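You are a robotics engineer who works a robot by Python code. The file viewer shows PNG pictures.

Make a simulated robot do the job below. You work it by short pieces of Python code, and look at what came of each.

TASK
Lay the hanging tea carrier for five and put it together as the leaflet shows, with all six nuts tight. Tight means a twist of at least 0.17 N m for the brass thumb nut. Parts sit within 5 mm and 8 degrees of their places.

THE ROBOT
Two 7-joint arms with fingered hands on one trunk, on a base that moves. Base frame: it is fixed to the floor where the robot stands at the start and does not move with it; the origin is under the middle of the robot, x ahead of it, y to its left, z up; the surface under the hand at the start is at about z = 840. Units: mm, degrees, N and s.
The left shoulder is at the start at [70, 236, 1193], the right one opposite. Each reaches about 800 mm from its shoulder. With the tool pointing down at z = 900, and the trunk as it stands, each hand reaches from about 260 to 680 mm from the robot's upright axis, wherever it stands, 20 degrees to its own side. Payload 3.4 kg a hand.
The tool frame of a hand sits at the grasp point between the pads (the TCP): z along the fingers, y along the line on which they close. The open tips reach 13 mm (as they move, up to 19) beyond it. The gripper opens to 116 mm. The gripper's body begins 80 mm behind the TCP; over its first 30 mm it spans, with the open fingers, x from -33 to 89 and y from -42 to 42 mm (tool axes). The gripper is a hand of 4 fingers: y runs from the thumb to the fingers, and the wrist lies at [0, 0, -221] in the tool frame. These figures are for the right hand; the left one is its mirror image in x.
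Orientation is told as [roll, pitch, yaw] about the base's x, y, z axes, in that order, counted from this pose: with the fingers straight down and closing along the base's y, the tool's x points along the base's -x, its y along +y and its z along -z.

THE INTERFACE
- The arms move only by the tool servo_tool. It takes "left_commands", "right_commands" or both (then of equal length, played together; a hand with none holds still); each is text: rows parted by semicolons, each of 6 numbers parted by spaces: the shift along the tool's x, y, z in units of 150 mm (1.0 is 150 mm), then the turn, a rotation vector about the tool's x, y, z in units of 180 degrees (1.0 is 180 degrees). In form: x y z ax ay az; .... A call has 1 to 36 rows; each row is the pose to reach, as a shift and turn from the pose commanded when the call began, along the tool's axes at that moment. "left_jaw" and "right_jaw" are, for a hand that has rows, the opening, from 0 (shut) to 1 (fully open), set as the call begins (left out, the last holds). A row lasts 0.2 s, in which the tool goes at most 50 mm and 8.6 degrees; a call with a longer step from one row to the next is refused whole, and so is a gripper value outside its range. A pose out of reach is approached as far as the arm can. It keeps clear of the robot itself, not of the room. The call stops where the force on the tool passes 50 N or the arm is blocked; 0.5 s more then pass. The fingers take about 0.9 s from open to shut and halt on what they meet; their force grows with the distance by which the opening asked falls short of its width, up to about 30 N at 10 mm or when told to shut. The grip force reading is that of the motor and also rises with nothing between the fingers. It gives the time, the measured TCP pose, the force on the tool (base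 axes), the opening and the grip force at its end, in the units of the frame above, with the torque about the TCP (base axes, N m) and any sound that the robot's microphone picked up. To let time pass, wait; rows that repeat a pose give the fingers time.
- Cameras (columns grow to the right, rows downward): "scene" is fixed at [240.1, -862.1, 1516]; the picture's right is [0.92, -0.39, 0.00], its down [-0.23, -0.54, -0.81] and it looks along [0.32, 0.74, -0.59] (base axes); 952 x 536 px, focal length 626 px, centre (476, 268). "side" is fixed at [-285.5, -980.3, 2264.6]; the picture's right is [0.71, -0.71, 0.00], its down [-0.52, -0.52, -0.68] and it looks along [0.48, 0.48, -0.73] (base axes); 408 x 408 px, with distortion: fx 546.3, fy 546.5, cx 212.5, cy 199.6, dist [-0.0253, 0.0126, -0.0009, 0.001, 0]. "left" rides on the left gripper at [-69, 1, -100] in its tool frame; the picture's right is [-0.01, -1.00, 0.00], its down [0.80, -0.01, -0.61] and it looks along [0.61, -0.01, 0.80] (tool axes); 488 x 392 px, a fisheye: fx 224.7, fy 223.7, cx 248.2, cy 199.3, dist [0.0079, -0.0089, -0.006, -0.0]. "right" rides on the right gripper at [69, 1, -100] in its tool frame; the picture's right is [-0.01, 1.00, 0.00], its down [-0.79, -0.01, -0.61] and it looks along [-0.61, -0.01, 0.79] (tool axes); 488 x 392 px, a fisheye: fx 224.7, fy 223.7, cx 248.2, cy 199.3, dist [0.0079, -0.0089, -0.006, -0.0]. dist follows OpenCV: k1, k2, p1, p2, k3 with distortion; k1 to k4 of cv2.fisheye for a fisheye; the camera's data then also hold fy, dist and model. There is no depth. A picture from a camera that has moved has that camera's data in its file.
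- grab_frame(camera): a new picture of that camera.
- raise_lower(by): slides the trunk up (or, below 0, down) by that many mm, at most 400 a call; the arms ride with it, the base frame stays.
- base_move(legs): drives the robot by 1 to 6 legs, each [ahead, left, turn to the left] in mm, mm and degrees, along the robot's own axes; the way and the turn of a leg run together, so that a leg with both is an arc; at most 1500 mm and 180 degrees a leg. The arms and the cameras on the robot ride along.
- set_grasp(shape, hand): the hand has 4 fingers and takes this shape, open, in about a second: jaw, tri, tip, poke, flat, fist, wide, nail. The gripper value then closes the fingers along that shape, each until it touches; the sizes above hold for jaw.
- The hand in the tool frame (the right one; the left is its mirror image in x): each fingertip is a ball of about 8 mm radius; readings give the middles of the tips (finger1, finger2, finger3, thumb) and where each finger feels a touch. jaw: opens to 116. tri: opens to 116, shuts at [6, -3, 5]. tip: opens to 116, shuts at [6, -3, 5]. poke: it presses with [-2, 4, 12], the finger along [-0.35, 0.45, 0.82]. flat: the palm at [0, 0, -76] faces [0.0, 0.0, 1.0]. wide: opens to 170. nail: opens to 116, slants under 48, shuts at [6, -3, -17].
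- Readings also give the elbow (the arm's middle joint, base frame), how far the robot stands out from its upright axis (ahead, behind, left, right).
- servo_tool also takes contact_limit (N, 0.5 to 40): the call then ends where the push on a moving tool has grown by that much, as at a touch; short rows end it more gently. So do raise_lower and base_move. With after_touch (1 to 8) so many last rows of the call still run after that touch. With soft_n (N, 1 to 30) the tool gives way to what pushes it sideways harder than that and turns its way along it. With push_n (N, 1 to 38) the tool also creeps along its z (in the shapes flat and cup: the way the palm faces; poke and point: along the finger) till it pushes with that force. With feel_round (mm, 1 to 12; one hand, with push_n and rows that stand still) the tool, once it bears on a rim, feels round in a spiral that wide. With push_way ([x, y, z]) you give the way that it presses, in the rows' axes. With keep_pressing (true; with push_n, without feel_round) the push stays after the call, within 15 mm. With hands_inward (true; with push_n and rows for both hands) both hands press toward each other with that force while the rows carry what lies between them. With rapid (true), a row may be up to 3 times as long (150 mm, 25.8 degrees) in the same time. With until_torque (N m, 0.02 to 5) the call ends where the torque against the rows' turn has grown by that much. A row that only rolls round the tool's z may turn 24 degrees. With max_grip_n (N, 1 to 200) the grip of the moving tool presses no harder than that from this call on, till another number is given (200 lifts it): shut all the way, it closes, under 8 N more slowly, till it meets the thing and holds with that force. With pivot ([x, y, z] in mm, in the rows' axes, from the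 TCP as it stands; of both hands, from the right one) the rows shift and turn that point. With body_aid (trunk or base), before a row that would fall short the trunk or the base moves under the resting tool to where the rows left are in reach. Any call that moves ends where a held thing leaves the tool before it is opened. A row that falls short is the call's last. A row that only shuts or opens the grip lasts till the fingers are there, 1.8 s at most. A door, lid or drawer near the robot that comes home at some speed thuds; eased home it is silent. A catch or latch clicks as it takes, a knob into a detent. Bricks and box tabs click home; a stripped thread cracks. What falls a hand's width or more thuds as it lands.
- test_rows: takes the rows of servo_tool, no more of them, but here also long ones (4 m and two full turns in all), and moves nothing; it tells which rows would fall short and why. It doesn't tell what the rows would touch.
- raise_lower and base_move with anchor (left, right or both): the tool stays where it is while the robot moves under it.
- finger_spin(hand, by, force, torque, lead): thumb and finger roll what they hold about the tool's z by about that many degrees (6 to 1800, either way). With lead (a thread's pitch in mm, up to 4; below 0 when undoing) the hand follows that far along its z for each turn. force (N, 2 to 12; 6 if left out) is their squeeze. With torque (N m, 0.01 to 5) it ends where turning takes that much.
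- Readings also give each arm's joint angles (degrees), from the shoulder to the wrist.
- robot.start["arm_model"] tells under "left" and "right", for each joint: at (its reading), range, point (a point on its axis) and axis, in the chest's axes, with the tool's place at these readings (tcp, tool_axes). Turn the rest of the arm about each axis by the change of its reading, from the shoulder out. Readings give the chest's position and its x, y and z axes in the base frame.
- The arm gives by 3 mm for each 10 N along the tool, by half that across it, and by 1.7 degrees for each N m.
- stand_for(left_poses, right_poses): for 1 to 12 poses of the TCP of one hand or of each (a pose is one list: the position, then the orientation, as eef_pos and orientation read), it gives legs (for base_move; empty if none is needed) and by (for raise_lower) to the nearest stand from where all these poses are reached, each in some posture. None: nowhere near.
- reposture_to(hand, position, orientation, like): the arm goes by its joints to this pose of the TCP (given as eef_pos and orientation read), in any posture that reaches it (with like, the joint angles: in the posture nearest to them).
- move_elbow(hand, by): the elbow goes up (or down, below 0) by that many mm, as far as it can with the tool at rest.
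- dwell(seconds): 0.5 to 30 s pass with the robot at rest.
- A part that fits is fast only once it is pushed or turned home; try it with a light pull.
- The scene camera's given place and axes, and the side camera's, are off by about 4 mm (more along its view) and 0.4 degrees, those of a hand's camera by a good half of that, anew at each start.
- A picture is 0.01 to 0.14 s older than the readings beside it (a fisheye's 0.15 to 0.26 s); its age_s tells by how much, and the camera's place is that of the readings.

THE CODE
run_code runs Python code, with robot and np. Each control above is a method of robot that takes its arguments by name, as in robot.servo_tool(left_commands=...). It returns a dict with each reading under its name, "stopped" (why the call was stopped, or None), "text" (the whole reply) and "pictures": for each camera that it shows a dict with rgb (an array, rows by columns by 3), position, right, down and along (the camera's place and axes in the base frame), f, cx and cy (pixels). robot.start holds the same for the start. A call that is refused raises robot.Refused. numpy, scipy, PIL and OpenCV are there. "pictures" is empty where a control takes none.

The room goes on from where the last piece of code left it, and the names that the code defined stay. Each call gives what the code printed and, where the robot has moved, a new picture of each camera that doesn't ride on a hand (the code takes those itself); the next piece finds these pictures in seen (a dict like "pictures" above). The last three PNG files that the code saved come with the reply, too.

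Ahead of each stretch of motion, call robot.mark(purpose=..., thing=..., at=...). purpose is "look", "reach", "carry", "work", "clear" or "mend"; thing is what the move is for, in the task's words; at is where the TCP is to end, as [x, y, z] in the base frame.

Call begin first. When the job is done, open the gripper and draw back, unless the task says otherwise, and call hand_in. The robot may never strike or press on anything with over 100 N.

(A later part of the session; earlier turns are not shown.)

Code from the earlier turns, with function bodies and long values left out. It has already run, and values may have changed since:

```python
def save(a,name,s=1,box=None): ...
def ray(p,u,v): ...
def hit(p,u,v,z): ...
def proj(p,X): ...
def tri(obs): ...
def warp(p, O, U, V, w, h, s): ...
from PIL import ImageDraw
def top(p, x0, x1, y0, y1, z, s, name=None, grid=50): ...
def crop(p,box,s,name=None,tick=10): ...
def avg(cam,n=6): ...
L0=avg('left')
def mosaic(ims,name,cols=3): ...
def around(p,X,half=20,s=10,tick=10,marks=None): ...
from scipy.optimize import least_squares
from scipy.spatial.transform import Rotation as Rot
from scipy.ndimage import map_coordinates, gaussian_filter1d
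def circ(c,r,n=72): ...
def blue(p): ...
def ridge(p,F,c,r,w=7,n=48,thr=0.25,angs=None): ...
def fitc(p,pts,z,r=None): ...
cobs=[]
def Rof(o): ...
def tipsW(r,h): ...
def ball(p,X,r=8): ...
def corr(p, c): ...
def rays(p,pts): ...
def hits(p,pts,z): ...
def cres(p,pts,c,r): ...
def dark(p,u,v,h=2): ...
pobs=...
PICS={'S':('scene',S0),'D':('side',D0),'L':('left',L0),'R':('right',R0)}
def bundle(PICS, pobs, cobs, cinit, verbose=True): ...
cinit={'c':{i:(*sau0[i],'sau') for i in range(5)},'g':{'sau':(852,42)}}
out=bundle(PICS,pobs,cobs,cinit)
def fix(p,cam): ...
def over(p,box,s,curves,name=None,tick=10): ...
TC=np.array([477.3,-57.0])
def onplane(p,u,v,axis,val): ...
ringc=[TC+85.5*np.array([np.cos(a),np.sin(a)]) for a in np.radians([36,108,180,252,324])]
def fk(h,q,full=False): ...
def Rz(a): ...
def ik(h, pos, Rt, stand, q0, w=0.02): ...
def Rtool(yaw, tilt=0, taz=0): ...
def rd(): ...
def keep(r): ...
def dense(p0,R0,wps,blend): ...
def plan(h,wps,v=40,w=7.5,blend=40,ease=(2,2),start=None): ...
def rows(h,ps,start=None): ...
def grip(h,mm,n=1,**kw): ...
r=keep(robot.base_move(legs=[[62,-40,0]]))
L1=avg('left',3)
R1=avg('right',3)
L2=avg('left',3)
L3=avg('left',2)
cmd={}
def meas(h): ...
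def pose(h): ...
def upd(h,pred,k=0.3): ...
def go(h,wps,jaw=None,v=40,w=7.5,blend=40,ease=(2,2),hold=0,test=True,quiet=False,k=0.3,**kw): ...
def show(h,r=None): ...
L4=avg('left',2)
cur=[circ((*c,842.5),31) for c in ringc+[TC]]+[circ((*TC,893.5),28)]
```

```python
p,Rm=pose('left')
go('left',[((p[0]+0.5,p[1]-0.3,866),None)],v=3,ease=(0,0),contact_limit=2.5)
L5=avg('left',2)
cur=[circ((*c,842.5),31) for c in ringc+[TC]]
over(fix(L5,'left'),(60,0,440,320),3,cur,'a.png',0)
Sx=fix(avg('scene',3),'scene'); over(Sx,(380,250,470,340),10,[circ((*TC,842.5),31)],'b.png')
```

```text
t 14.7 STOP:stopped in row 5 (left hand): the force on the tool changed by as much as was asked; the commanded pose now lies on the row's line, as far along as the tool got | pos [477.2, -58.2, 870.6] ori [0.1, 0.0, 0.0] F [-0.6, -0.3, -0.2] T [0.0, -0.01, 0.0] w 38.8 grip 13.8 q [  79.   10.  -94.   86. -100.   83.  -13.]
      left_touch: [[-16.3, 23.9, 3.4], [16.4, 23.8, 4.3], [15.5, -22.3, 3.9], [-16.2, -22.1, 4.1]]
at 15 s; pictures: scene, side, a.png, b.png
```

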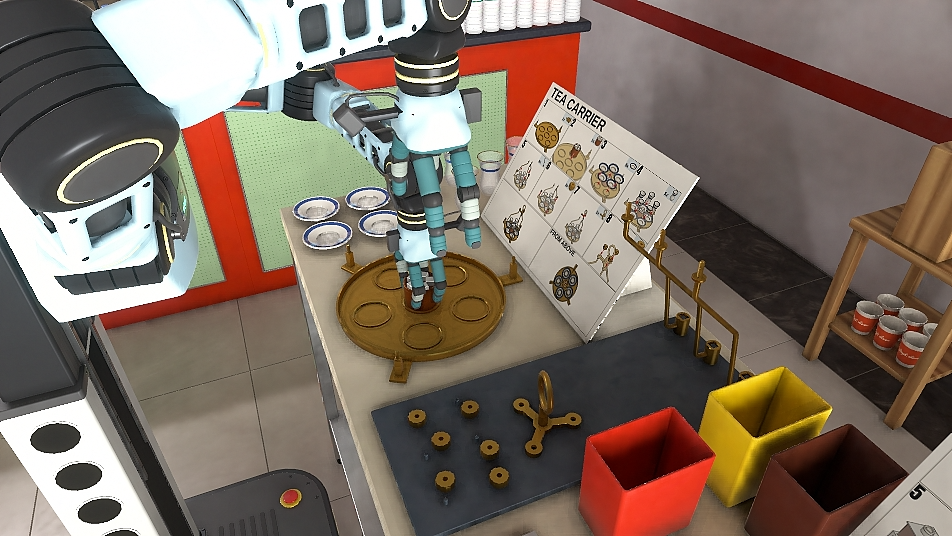

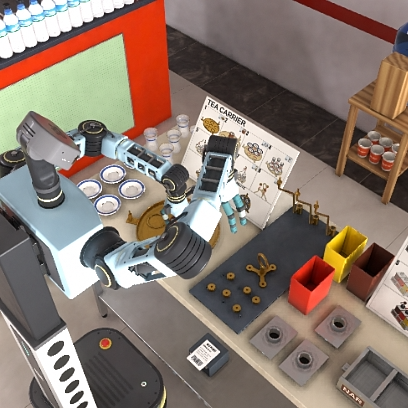

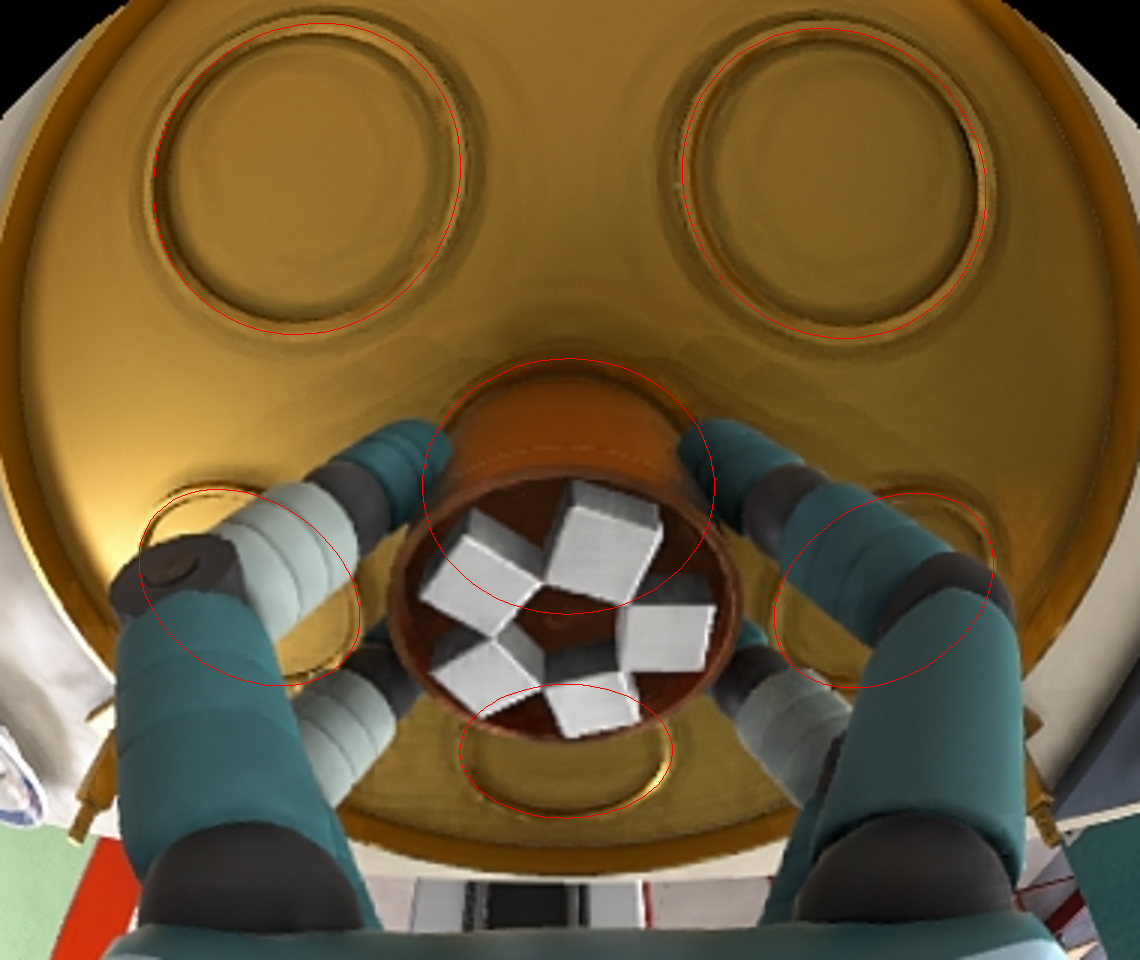

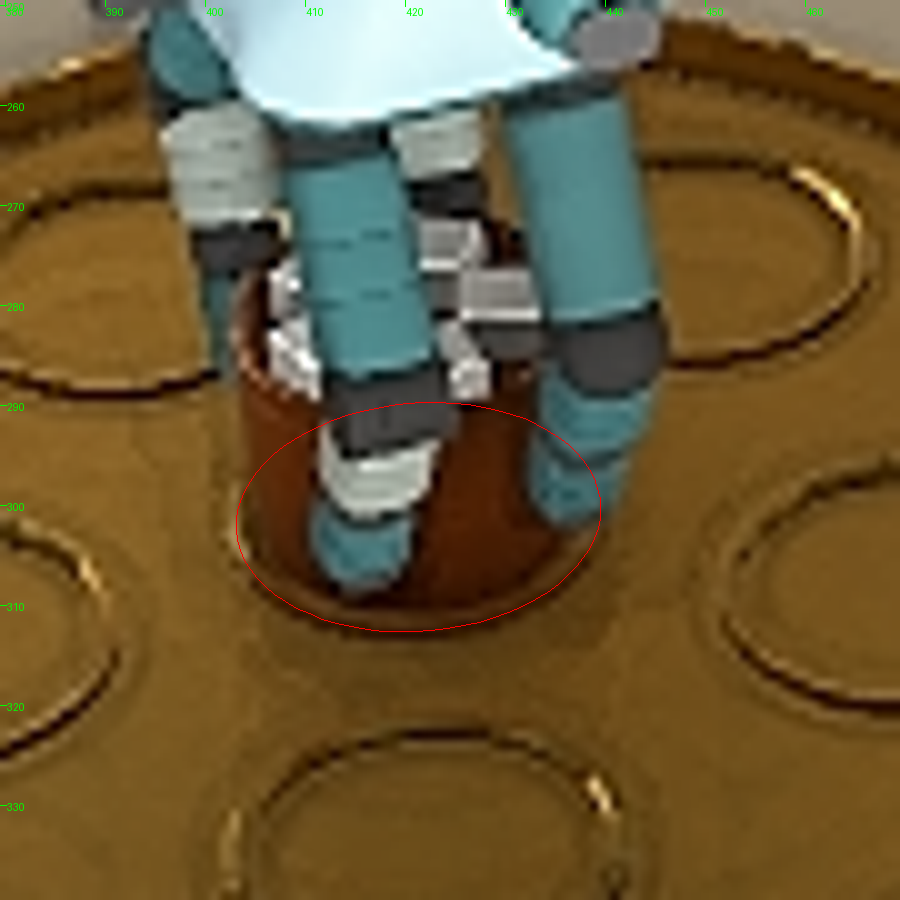

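```python
SA={i:np.array(out[3][i]) for i in range(5)}
robot.mark(purpose='clear',thing='sugar bowl',at=[477,-58,925])
grip('left',62)
robot.mark(purpose='reach',thing='saucer',at=[481,197,858])
p,Rm=pose('left')
go('left',[((p[0],p[1],935),None,25),((*SA[2],925),Rtool(-40))],v=40)
r=keep(robot.set_grasp(shape='tip',hand='left')); show('left'); print(r['left_fingertips'])
L6=avg('left',3)
cur=[circ((x,y,853.7),41.5) for x,y in SA.values()]
over(fix(L6,'left'),(0,0,488,392),2.5,cur,'a.png',0)
```

```text
t 15.9  | pos [477.1, -58.1, 870.9] ori [0.1, 0.0, 0.0] F [-0.1, 0.1, 0.4] T [0.01, 0.0, -0.01] w 62.2 grip 0.0 q [  79.   10.  -94.   86. -100.   83.  -13.]
      left_mean force: [0.04, -0.11, 0.01]
t 19.0  | pos [480.2, 196.2, 925.4] ori [-0.2, 0.0, -39.9] F [0.4, 0.3, 0.1] T [-0.04, -0.03, 0.01] w 62.2 grip 0.0 q [ 84.  58. -90. 112. -95.  86. -75.]
t 19.9  | pos [480.0, 195.7, 924.9] ori [-0.2, 0.1, -39.9] F [0.2, -0.5, -0.6] T [0.02, 0.03, -0.01] w 115.3 grip 0.0 q [ 84.  58. -90. 112. -95.  86. -75.]
[[-19.4, 66.3, 5.1], [18.8, 65.4, 5.4], [19.0, -65.3, 5.7], [-18.1, -64.4, 5.1]]
at 20 s; pictures: scene, side, a.png
```

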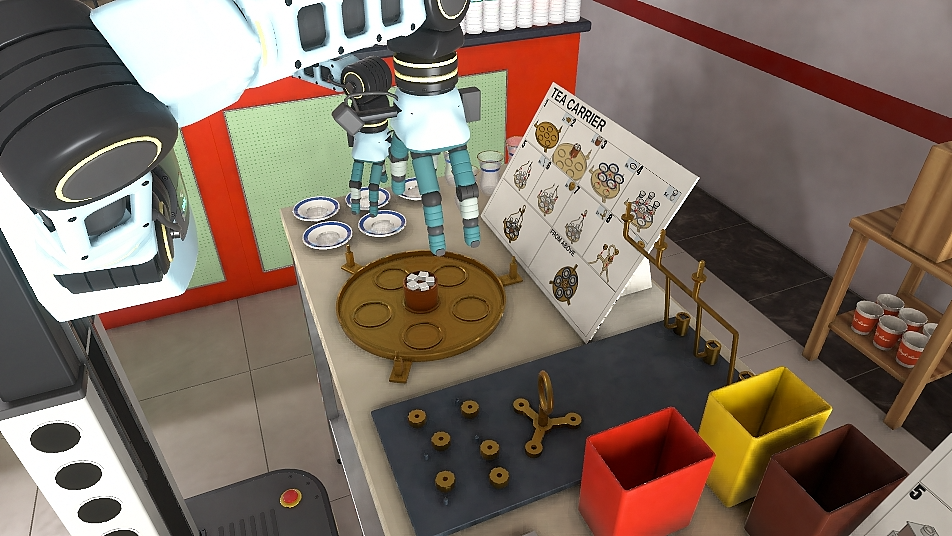

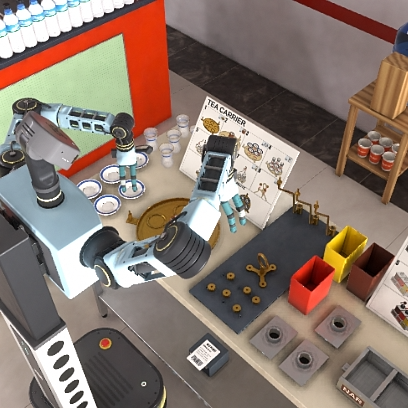

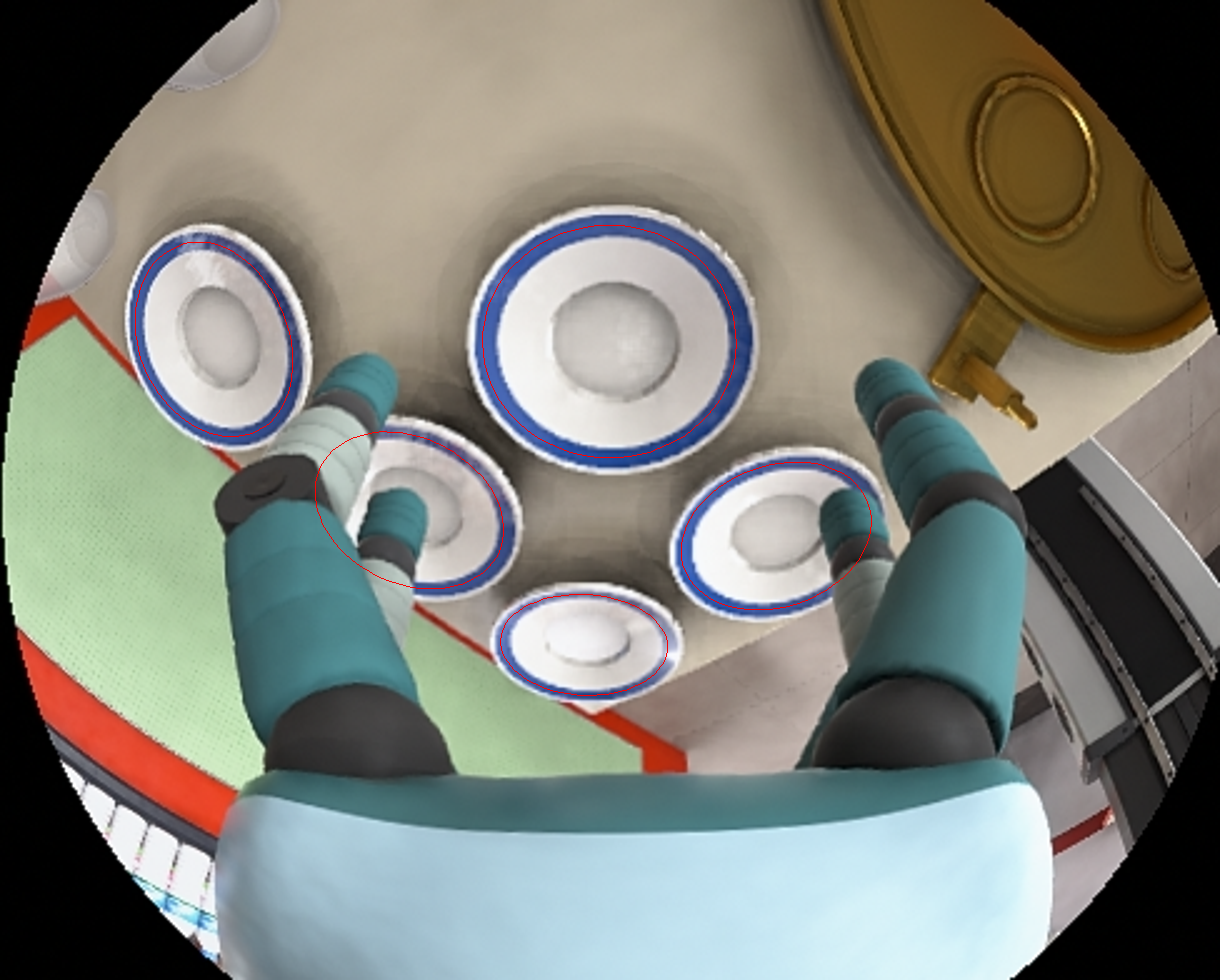

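```python
def addblue(key,p,cam,which):
    PICS[key]=(cam,p); pf=fix(p,cam); F=blue(p)
    for i in which:
        pts=ridge(pf,F,np.array([*SA[i],853.7]),41.5,6,n=72)
        if len(pts)>15:
            e=cres(pf,pts,np.array([*SA[i],853.7]),41.5); pts=pts[np.abs(e-np.median(e))<2.5]
            cobs.append((key,i,pts))
addblue('L1',L1,'left',range(5)); addblue('L2',L2,'left',[0,2,4]); addblue('L3',L3,'left',[2]); addblue('L6',L6,'left',range(5)); addblue('R1',R1,'right',[0,1,2,3])
out=bundle(PICS,pobs,cobs,cinit); CC=out[0]; SA={i:np.array(out[3][i]) for i in range(5)}
```

```text
rms 0.24607207505015666
scene [ 0.31 -1.03  4.91  0.1  -0.33  0.09]; side [ 1.5   0.16 -3.57  0.01  0.13 -0.05]; left [-0.23  0.43  3.54  0.1   0.12  0.27]; right [ 2.34 -0.96 -4.45  0.04  0.19  0.07]; 
L [-0.03 -0.11 -0.2   0.06 -0.03  0.03]; R [ 0.06 -0.2  -0.01  0.04 -0.   -0.04]; L1 [ 0.54  0.18 -0.14 -0.03  0.11  0.03]; L2 [-0.03  0.02  0.7   0.04  0.01  0.01]; L3 [-0.19  0.13 -0.19 -0.04 -0.03  0.  ]; L6 [-0.22 -0.19  0.05 -0.01 -0.02 -0.03]; R1 [ 0.06  0.14 -0.06 -0.03  0.04  0.06]; 
Lt [389.8  93.6 888.1]; Rt [ 390.  -204.8  887.3]; bend1 [ 692.8 -292.1 1059.5]; bend1b [ 778.8 -294.8  972.8]; bend2 [ 695.9 -361.6 1055.8]; bend2b [ 776.7 -365.2  974.8]; bend3 [ 692.2 -435.3 1061.5]; bend3b [ 780.  -433.6  973.6]; c1 [371.6  95.4 842.3]; c2 [ 372.7 -210.6  842.6]; c3 [ 394.5 -223.4  844.1]; col1 [ 687.8 -296.2 1093.1]; col2 [ 691.1 -363.5 1090.4]; col3 [ 690.6 -434.7 1090.4]; estop [136.3 119.7 254.4]; h1 [ 524.6 -339.3  854.7]; h2 [ 577.5 -389.4  854.6]; h3 [ 507.9 -409.9  854.3]; low1 [ 796.9 -293.9  868. ]; low2 [ 800.4 -362.9  864.3]; n1 [ 384.  -308.8  862.5]; n2 [ 455.5 -321.6  862.9]; n3 [ 400.8 -356.4  862.4]; n4 [ 453.1 -393.4  862.6]; n5 [ 384.8 -415.1  862.4]; n6 [ 447.  -436.3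  863.2]; sock1 [ 825.7 -295.7  880.4]; sock2 [ 826.6 -364.4  878.6]; sock3 [ 825.1 -434.6  880.2]; tip1 [ 684.7 -298.3 1117.1]; tip2 [ 690.3 -363.1 1111.9]; tip3 [ 689.5 -434.4 1113.9]; 
0 [370.3 198.2]; 1 [370.1 308.1]; 2 [479.9 198.1]; 3 [479.9 308. ]; 4 [589.5 308. ]; 
sau [853.2  41.5];
at 20 s; pictures: none, as the robot has not moved
```

```python
from scipy.optimize import minimize
def conc(p,c0,z,r0,r1,angs=None,F=None):
    if F is None: F=np.log(p['rgb'].astype(float).sum(-1)+30)
    rs=np.arange(r0,r1,.3); a=np.radians(np.arange(0,360,5.) if angs is None else np.array(angs,float))
    def sc(c):
        X=np.stack([c[0]+rs[None]*np.cos(a)[:,None],c[1]+rs[None]*np.sin(a)[:,None],np.full((len(a),len(rs)),z)],-1)
        q=proj(p,X); f=map_coordinates(F,[q[...,1],q[...,0]],order=1,mode='nearest')
        g=np.abs(np.diff(gaussian_filter1d(f,1,axis=1),axis=1)); g=np.sqrt(g+1e-3)
        return -np.var(g.mean(0))*1e4
    best=min(((sc(np.array(c0)+[dx,dy]),dx,dy) for dx in np.arange(-4,4.1,1) for dy in np.arange(-4,4.1,1)))
    s=minimize(sc,np.array(c0)+best[1:],method='Nelder-Mead',options={'xatol':.03,'initial_simplex':np.array(c0)+best[1:]+np.array([[0,0],[.6,0],[0,.6]])})
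    return s.x,-s.fun
for nm,p,idx in [('L0',L0,range(6)),('L1',L1,range(6)),('L4',L4,[0,4]),('L5',L5,[0,4]),('L6',L6,[1]),('R1',R1,[2,3])]:
    pf=fix(p,'right' if nm[0]=='R' else 'left')
    print(nm,[(i,(conc(pf,(ringc+[TC])[i],842,24,38)[0]-(ringc+[TC])[i]).round(1).tolist()) for i in idx])
```

```text
L0 [(0, [-2.3, 2.4]), (1, [-4.6, -1.9]), (2, [1.0, 0.1]), (3, [-1.3, 2.1]), (4, [-1.3, 1.3]), (5, [-2.3, 1.7])]
L1 [(0, [-2.0, -0.4]), (1, [-0.5, 0.7]), (2, [-3.2, 3.5]), (3, [1.1, 0.9]), (4, [-1.3, 3.1]), (5, [0.2, 0.1])]
L4 [(0, [-3.0, 1.1]), (4, [-3.0, -2.2])]
L5 [(0, [-0.1, 0.3]), (4, [-1.6, 1.7])]
L6 [(1, [-2.9, 0.8])]
R1 [(2, [-1.6, -3.1]), (3, [-3.8, -3.9])]
at 20 s; pictures: none, as the robot has not moved
```

```python
TC=np.array([476.2,-55.8]); ringc=[TC+85.5*np.array([np.cos(a),np.sin(a)]) for a in np.radians([36,108,180,252,324])]
def topc(p,c,z,half,s,radii=(),extra=()):
    im=top(p,c[0]-half,c[0]+half,c[1]-half,c[1]+half,z,s,grid=0); d=ImageDraw.Draw(im); m=half*s
    for r in radii: d.ellipse([m-r*s,m-r*s,m+r*s,m+r*s],outline=(255,0,0))
    d.line([m-5,m,m+5,m],fill=(255,0,0)); d.line([m,m-5,m,m+5],fill=(255,0,0))
    for X in extra:
        u=m-(X[1]-c[1])*s; v=m-(X[0]-c[0])*s; d.line([u-5,v,u+5,v],fill=(0,255,255)); d.line([u,v-5,u,v+5],fill=(0,255,255))
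    return im
mosaic([topc(fix(p,'left'),ringc[i],843,40,6,(29,32.5)) for p,i in [(L4,0),(L4,4),(L6,1),(L5,0),(L5,4),(L2,0)]],'a.png',3)
```

```text
at 20 s; pictures: a.png
```

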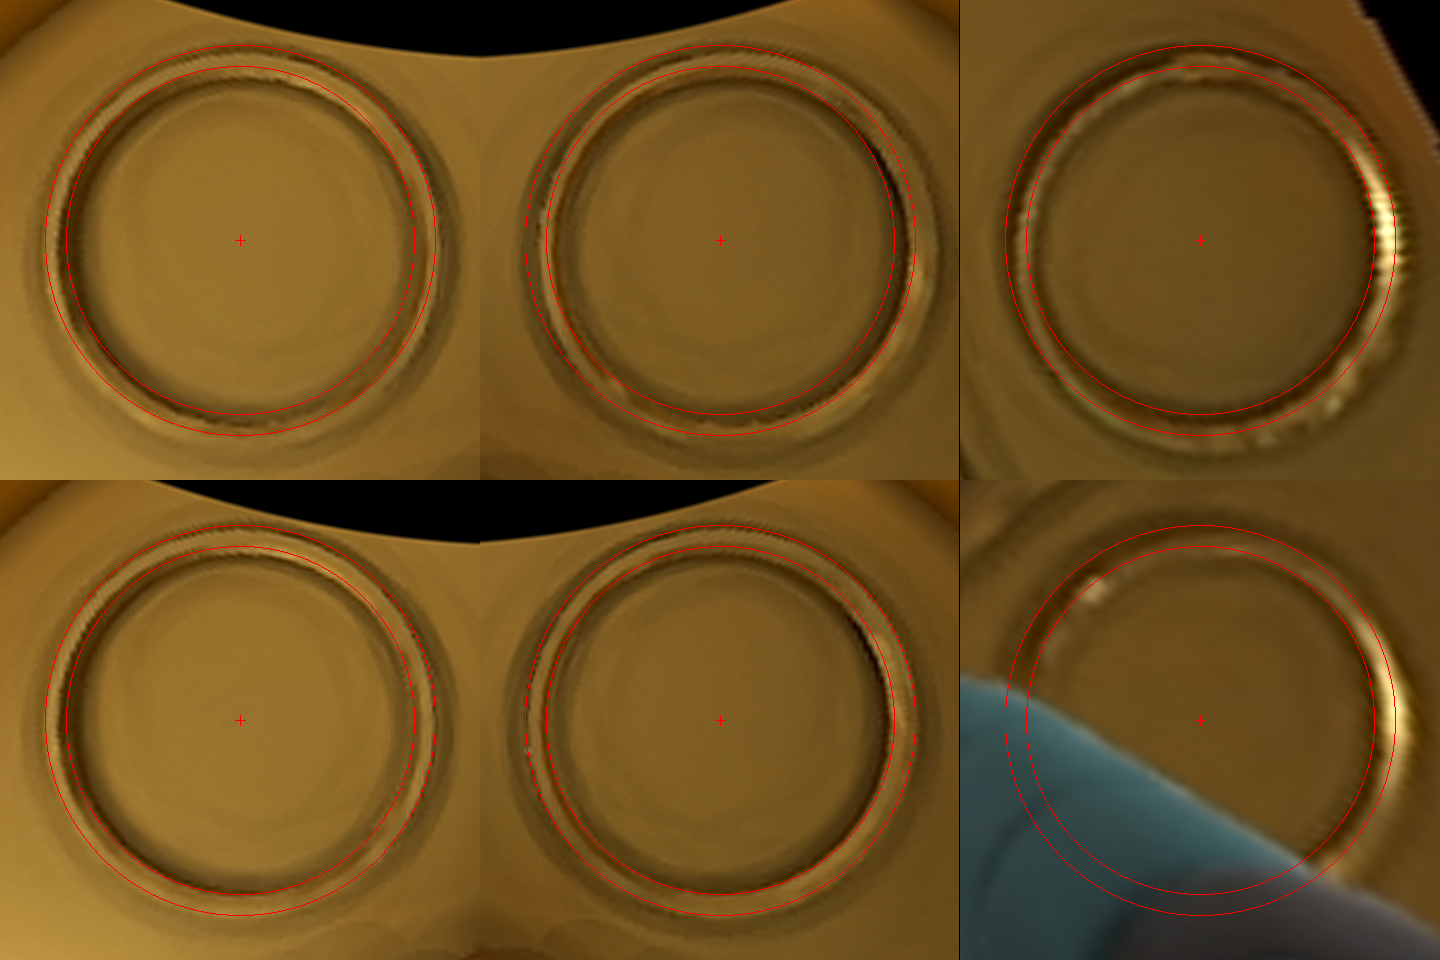

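```python
TC=np.array([475.9,-56.1]); RG={a:TC+85.5*np.array([np.cos(np.radians(a)),np.sin(np.radians(a))]) for a in [36,108,180,252,324]}
keep(robot.set_grasp(shape='jaw',hand='left'))
go('left',[((*SA[2],885),Rtool(-45),10),((*SA[2],858.5),None)],jaw=104,v=22)
grip('left',0,max_grip_n=10); print(rd()['left_fingertips'])
def saucer_in_hand(h='left',z=None):
    p=fix(avg(h,2),h); m,Rm=meas(h); c=m+Rm@[0,0,5.3]
    pts=ridge(p,blue(p),c,41.5,6,n=120)
    ct=hits(p,pts,c[2]); 
    s=least_squares(lambda a:cres(p,pts,np.array([a[0],a[1],a[2]]),41.5),c,loss='soft_l1',f_scale=.5)
    print('saucer in tool',(Rm.T@(s.x-m)).round(1),'world',s.x.round(1),len(pts),np.std(s.fun).round(2))
    return p,s.x,Rm.T@(s.x-m)
p,c,ct=saucer_in_hand()
over(p,(0,0,488,392),2,[circ(c,41.5)],'a.png',0)
```

```text
t 22.7  | pos [478.1, 198.6, 857.8] ori [0.2, 0.1, -45.0] F [0.0, 1.0, -0.3] T [0.0, 0.02, 0.01] w 104.4 grip 0.1 q [  78.   56.  -96.  109. -102.   78.  -80.]
t 24.2  | pos [478.0, 198.7, 857.6] ori [0.3, 0.1, -45.0] F [0.5, 0.0, 0.3] T [0.0, 0.02, 0.01] w 84.4 grip 10.5 q [  78.   56.  -96.  109. -102.   78.  -80.]
      left_mean force: [0.05, -0.17, 0.07] / left_touch: [[-17.1, 47.2, 2.0], [16.5, 46.3, 1.9], [16.8, -43.2, 2.3], [-17.3, -44.1, 1.6]]
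[[-19.1, 52.6, 5.2], [18.8, 51.4, 3.8], [18.5, -47.7, 3.9], [-17.4, -48.4, 5.1]]
saucer in tool [-1.7  3.   5.1] world [481.3 199.6 852.5] 57 0.27
at 24 s; pictures: scene, side, a.png
```

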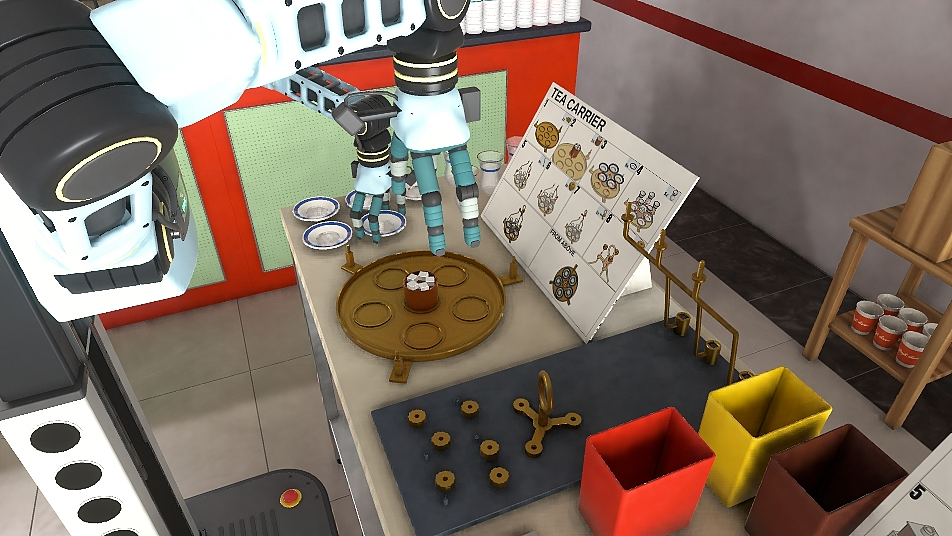

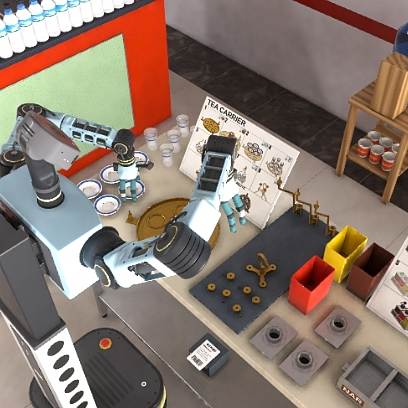

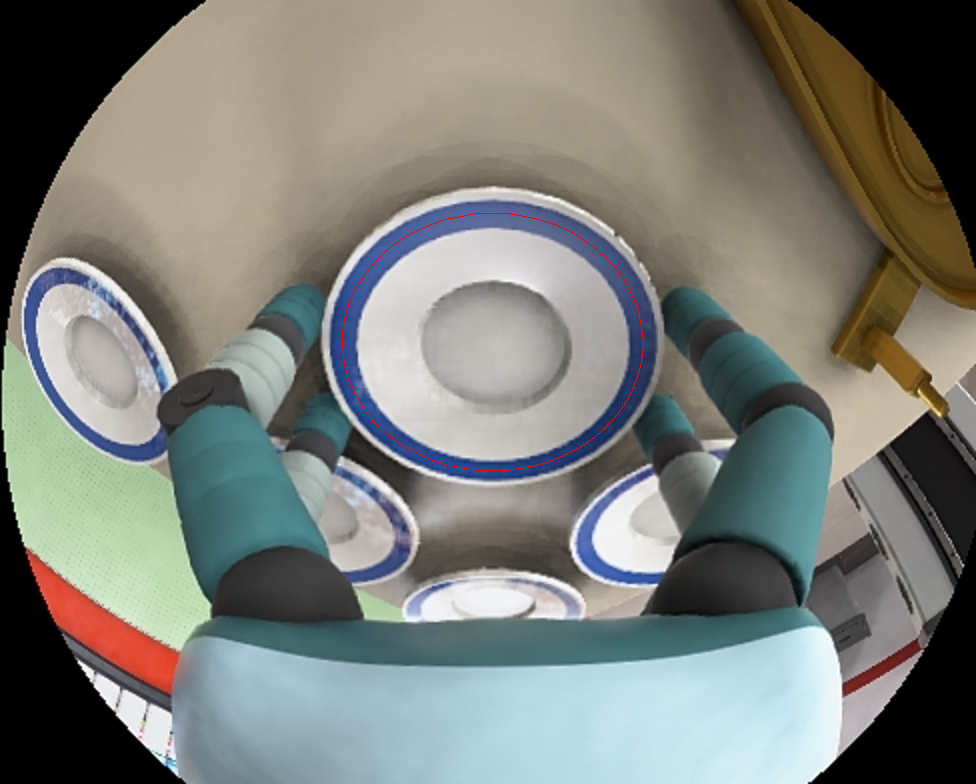

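```python
go.__defaults__=tuple(0.6 if d==0.3 else d for d in go.__defaults__)
cmd['left']=meas('left')
def tipc(h='left'):
    t=np.array(rd()[h+'_fingertips']); return t.mean(0)
def carry_saucer(ring,yaw,off):
    Rm=Rtool(yaw); t=np.array([*RG[ring],0])-Rm@[off[0],off[1],0]
    robot.mark(purpose='carry',thing='saucer',at=[round(t[0]),round(t[1]),861])
    p,_=pose('left')
    go('left',[((p[0],p[1],928),None,35),((t[0],t[1],928),Rm,30),((t[0],t[1],869),None)],v=38,ease=(2,3))
    return t
t=carry_saucer(324,-36,(-0.5,2.2))
print(tipc().round(1))
p,c,ct=saucer_in_hand()
print('target',RG[324])
cur=[circ((*g,843),r) for g in list(RG.values())+[TC] for r in (29,32.5)]+[circ(c,41.5),circ((*TC,853),141)]
over(p,(0,0,488,392),2.5,cur,'a.png',0)
```

```text
t 28.1  | pos [543.7, -109.1, 872.4] ori [-0.4, 0.1, -36.1] F [-0.7, -0.2, -1.4] T [-0.02, -0.02, -0.02] w 81.6 grip 10.2 q [ 79.  -9. -94.  51. -97.  82. -65.]
      left_touch: [[-17.6, 47.2, 0.6], [16.4, 45.7, 2.2], [15.0, -42.2, 2.4], [-18.0, -43.9, 1.8]]
[-0.   2.   4.7]
saucer in tool [-1.5  2.7  5.2] world [ 546.5 -107.8  867.2] 60 0.19
target [ 545.07095302 -106.35563907]
at 28 s; pictures: scene, side, a.png
```

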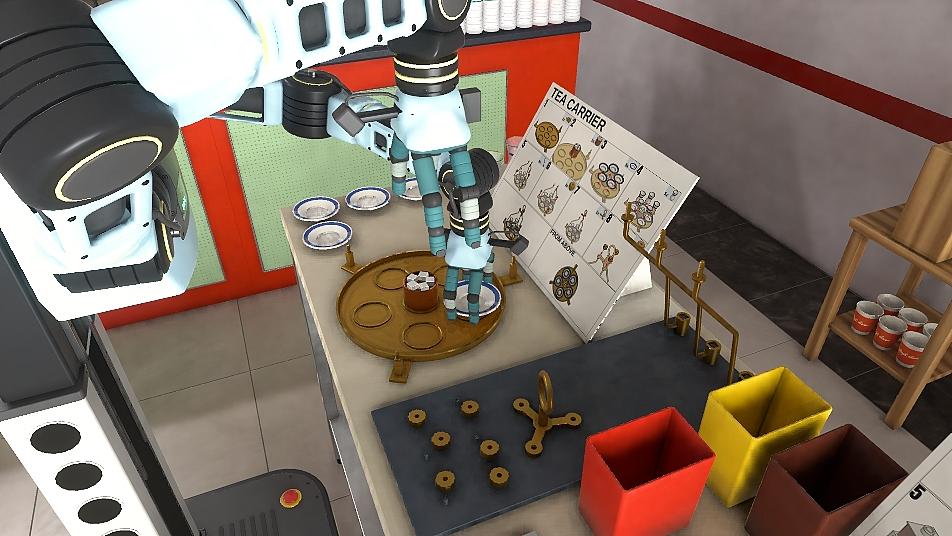

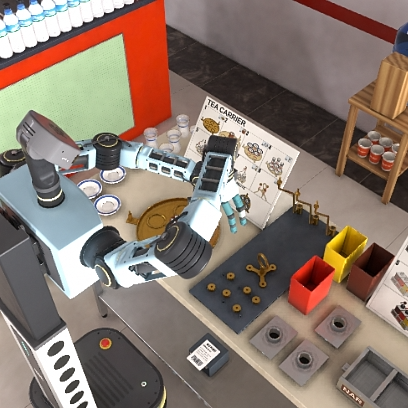

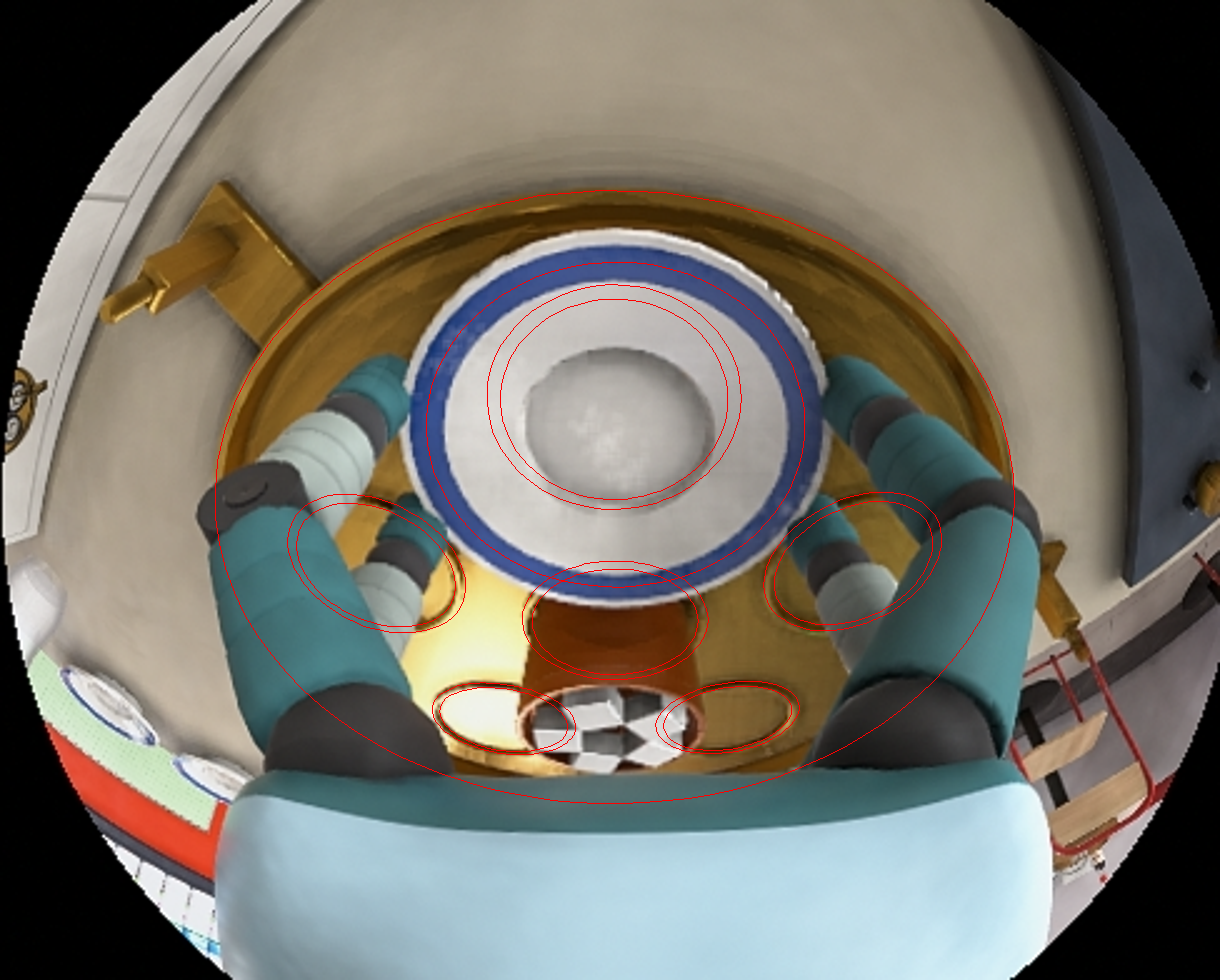

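```python
m,Rm=meas('left'); cmd['left']=(m,pose('left')[1])
go('left',[((m[0]-0.8,m[1]+1.3,865),Rtool(-36),2),((m[0]-0.8,m[1]+1.3,857.5),None)],v=3,ease=(0,0),contact_limit=2)
p,c,ct=saucer_in_hand()
```

```text
t 29.9 STOP:stopped in row 6 (left hand): the force on the tool changed by as much as was asked; the commanded pose now lies on the row's line, as far along as the tool got | pos [544.5, -106.8, 861.6] ori [-0.4, 0.1, -36.1] F [-1.0, 0.2, 0.0] T [0.03, 0.02, 0.03] w 81.6 grip 10.6 q [ 78.  -8. -94.  51. -97.  81. -66.]
      left_touch: [[-18.4, 46.6, 1.0], [16.2, 45.9, 1.9], [15.0, -43.2, 1.4], [-17.8, -42.9, 0.8]]
saucer in tool [-0.2  2.3  4.9] world [ 546.  -105.   856.6] 94 0.4
at 30 s; pictures: scene, side
```

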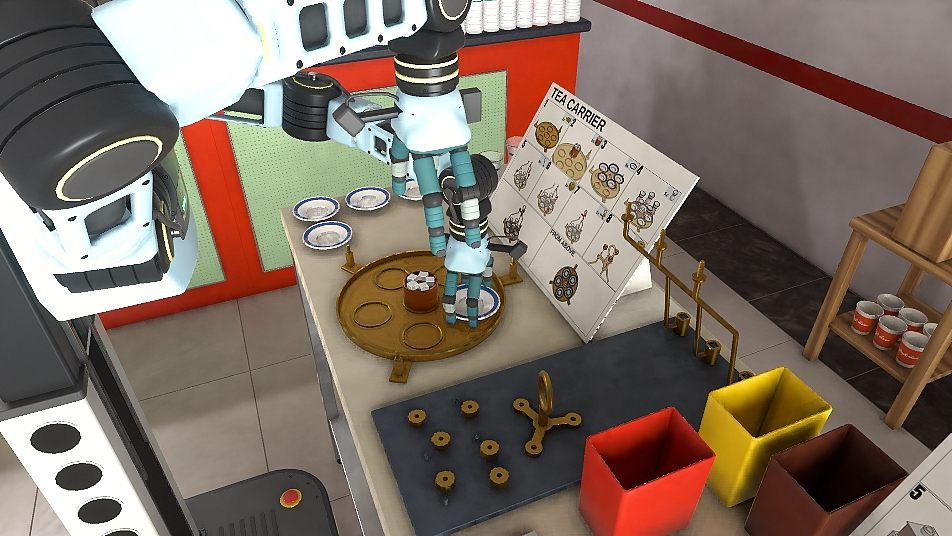

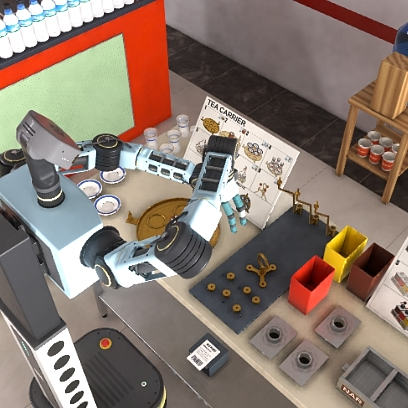

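```python
def clear(ring,yaw,placed,op=97,off=(-.5,2.2)):
    Rm=Rtool(yaw); t=np.array([*RG[ring],0])-Rm@[*off,0]; o=[]
    for x in(-19,19):
        for y in(-1,1):
            f=(t+Rm@[x,y*(op/2+8),0])[:2]
            o.append(min([138-7-np.linalg.norm(f-TC)]+[np.linalg.norm(f-RG[a])-56 for a in placed]))
    return round(min(o),1)
for ring,placed,y0 in [(36,[324],36),(252,[324,36],72),(252,[324,36],-108),(108,[324,36],-72)]:
    print(ring,[(y0+d,clear(ring,y0+d,placed)) for d in range(-20,21,2) if clear(ring,y0+d,placed)>0])
robot.mark(purpose='clear',thing='saucer',at=[545,-107,925])
grip('left',98)
def fetch_saucer(i,yaw):
    robot.mark(purpose='reach',thing='saucer',at=[*np.round(SA[i]).tolist(),858])
    p,_=pose('left')
    go('left',[((p[0],p[1],925),None,30),((*SA[i],925),Rtool(yaw),30),((*SA[i],885),None)],v=42,ease=(2,2))
    q=fix(avg('left',2),'left')
    pts=ridge(q,blue(q),np.array([*SA[i],853.2]),41.5,6,n=120); x,e,n=fitc(q,pts,853.2,41.5); print('saucer seen',x.round(1),'model',SA[i].round(1),n)
    return q,x
q,x=fetch_saucer(0,45)
pts=ridge(q,blue(q),np.array([*RG[324],856.5]),41.5,6,n=120); print(fitc(q,pts,856.5,41.5) if len(pts)>8 else None)
Sx=fix(avg('scene',3),'scene'); over(Sx,(420,260,520,340),10,[circ((*RG[324],856.5),41.5)],'b.png')
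over(q,(0,0,488,392),2,[circ((*x,853.2),41.5)],'a.png',0)
```

```text
36 [(50, np.float64(1.8)), (52, np.float64(1.0))]
252 [(56, np.float64(0.2)), (58, np.float64(1.4)), (60, np.float64(0.8))]
252 [(-128, np.float64(1.6)), (-126, np.float64(2.6)), (-124, np.float64(3.7)), (-122, np.float64(2.4)), (-120, np.float64(0.7))]
108 [(-60, np.float64(1.7)), (-58, np.float64(3.4)), (-56, np.float64(2.9)), (-54, np.float64(1.9)), (-52, np.float64(0.8))]
t 31.2  | pos [543.7, -106.5, 861.1] ori [-0.4, 0.1, -36.1] F [0.4, -0.1, 0.2] T [0.04, 0.02, 0.01] w 98.6 grip 0.1 q [ 78.  -9. -94.  51. -97.  81. -66.]
      left_mean force: [-0.07, 0.22, -0.05]
t 35.5  | pos [367.1, 196.1, 884.0] ori [0.0, -0.3, 45.2] F [-0.5, -0.1, -0.7] T [0.01, 0.0, -0.04] w 98.5 grip 0.0 q [  75.   71.  -93.  136. -107.   81.   22.]
saucer seen [371.3 195.9] model [370.3 198.2] 88
None
at 35 s; pictures: scene, side, b.png, a.png
```

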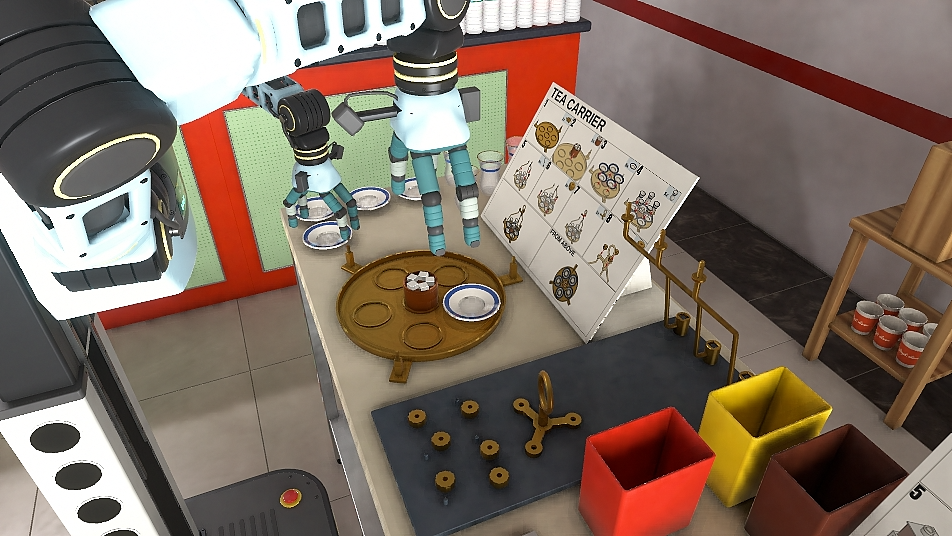

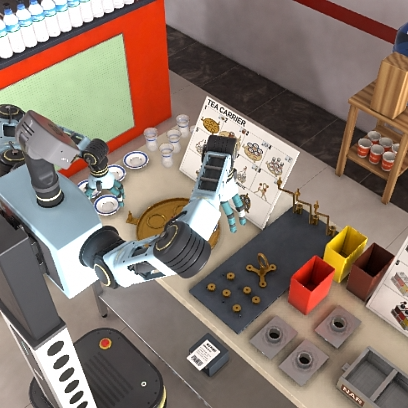

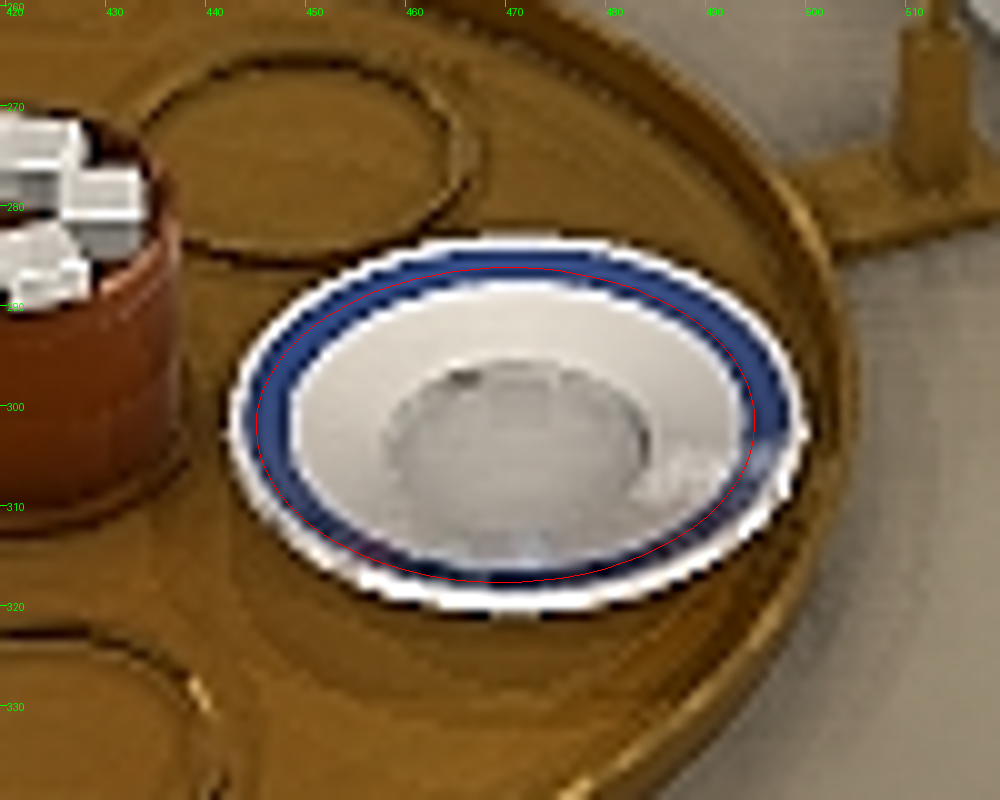

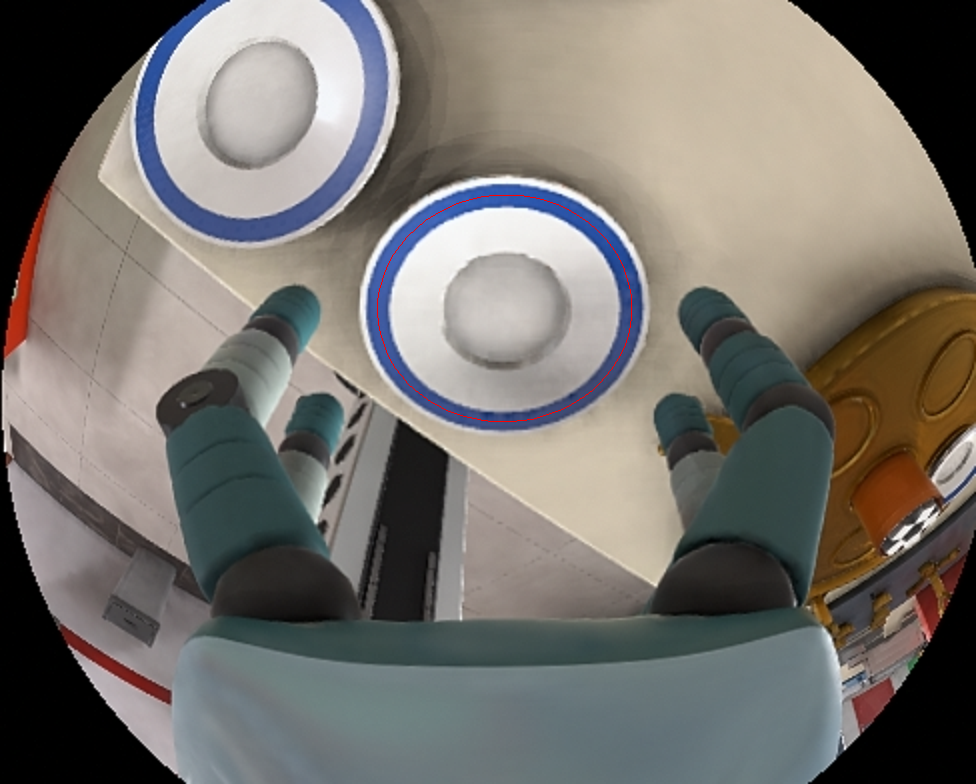

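```python
def take_saucer(x,yaw):
    m,Rm=meas('left'); cmd['left']=(m,pose('left')[1])
    go('left',[((*x,870),Rtool(yaw),6),((*x,858),None)],jaw=103,v=14,ease=(1,1))
    grip('left',0,max_grip_n=10)
    cmd['left']=(meas('left')[0],pose('left')[1])
    p,c,ct=saucer_in_hand(); t=tipc(); print('tips',t.round(1))
    return np.array([(ct[0]+.8+t[0])/2,(ct[1]-.5+t[1])/2]),meas('left')[0][2]
off,zp=take_saucer(x,45); print(off,zp)
print([(y,clear(36,y,[324],96,off)) for y in range(44,60,2)])
```

```text
t 36.5  | pos [372.6, 196.8, 857.4] ori [-0.1, -0.4, 45.2] F [-0.5, -0.4, 0.4] T [-0.01, -0.01, 0.01] w 103.0 grip 0.0 q [  72.   69.  -95.  133. -111.   79.   22.]
t 37.9  | pos [372.9, 196.7, 857.2] ori [-0.1, -0.4, 45.0] F [0.8, -0.1, 0.6] T [0.01, 0.01, 0.01] w 84.8 grip 9.9 q [  72.   69.  -95.  133. -111.   78.   22.]
      left_mean force: [0.19, 0.06, -0.11] / left_touch: [[-17.9, 45.0, 2.8], [17.0, 45.6, 1.4], [16.5, -44.0, 2.8], [-16.9, -43.9, 2.5]]
saucer in tool [1.  0.2 3.7] world [372.  196.1 853.5] 85 0.34
tips [0.3 0.8 4.9]
[1.08156795 0.23700876] 857.2
[(44, np.float64(-1.7)), (46, np.float64(0.1)), (48, np.float64(1.8)), (50, np.float64(2.4)), (52, np.float64(1.3)), (54, np.float64(0.2)), (56, np.float64(-0.9)), (58, np.float64(-1.9))]
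at 38 s; pictures: scene, side
```

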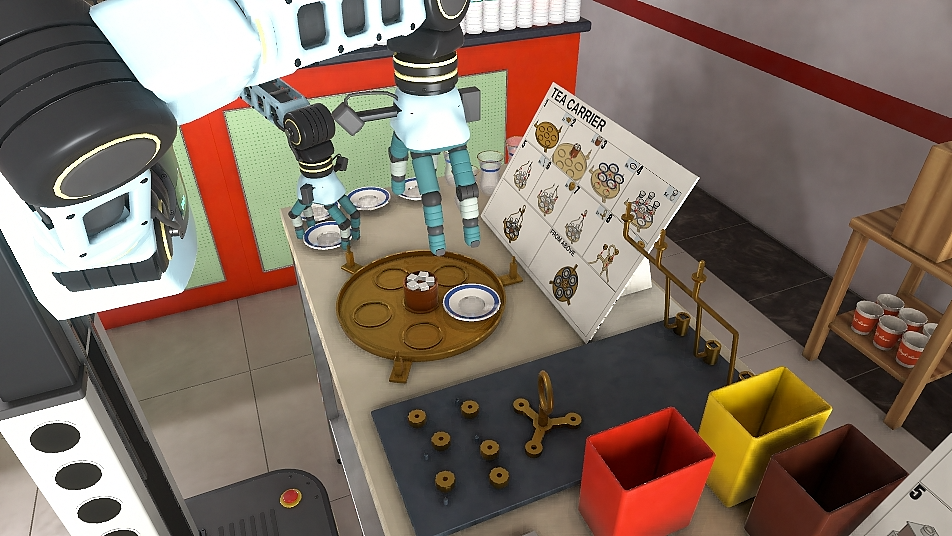

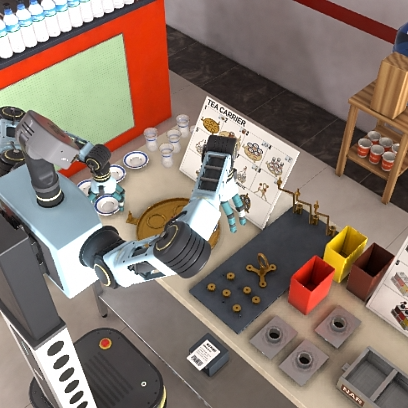

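```python
def carry_saucer(ring,yaw,off):
    Rm=Rtool(yaw); t=np.array([*RG[ring],0])-Rm@[off[0],off[1],0]
    robot.mark(purpose='carry',thing='saucer',at=[round(t[0]),round(t[1]),861])
    p,_=pose('left')
    go('left',[((p[0],p[1],930),None,35),((t[0],t[1],930),Rm,30),((t[0],t[1],875),None)],v=38,ease=(2,3))
    p,c,ct=saucer_in_hand(); print('target',RG[ring].round(1))
    for a,g in PL.items():
        pts=ridge(p,blue(p),np.array([*g,856.7]),41.5,6,n=120)
        if len(pts)>12: print('placed',a,(fitc(p,pts,856.7,41.5)[0]-g).round(1),len(pts))
    cur=[circ((*g,843),r) for a,g in RG.items() if a not in PL and a!=ring for r in (29,32.5)]+[circ(c,41.5),circ((*TC,853),141)]+[circ((*g,856.7),41.5) for g in PL.values()]+[np.array([[*g,843],[*g,888]]) for g in PO.values()]
    over(p,(0,0,488,392),2.5,cur,'a.png',0)
    return p,c
PO={a:TC+172.3*np.array([np.cos(np.radians(a)),np.sin(np.radians(a))]) for a in (0,120,240)}
def scene_saucer(a):
    Sx=fix(avg('scene',3),'scene'); pts=ridge(Sx,blue(Sx),np.array([*RG[a],856.7]),41.5,7,n=90); return fitc(Sx,pts,856.7,41.5)[0]
PL={324:scene_saucer(324)}; print(PL)
p,c=carry_saucer(36,50,off)
```

```text
{324: array([ 546.95214518, -106.45687538])}
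t 41.7  | pos [544.4, -6.1, 875.3] ori [0.0, -0.1, 49.6] F [0.1, 0.1, -0.3] T [0.02, 0.0, -0.01] w 84.5 grip 9.9 q [  79.   14.  -92.   75. -100.   83.   22.]
      left_touch: [[-17.6, 44.7, 2.3], [17.3, 45.8, 2.1], [17.5, -44.1, 1.9], [-17.7, -44.4, 1.9]]
saucer in tool [1.  0.1 5.7] world [543.7  -6.8 869.6] 118 0.29
target [545.1  -5.8]
placed 324 [-0.7 -1. ] 62
at 42 s; pictures: scene, side, a.png
```

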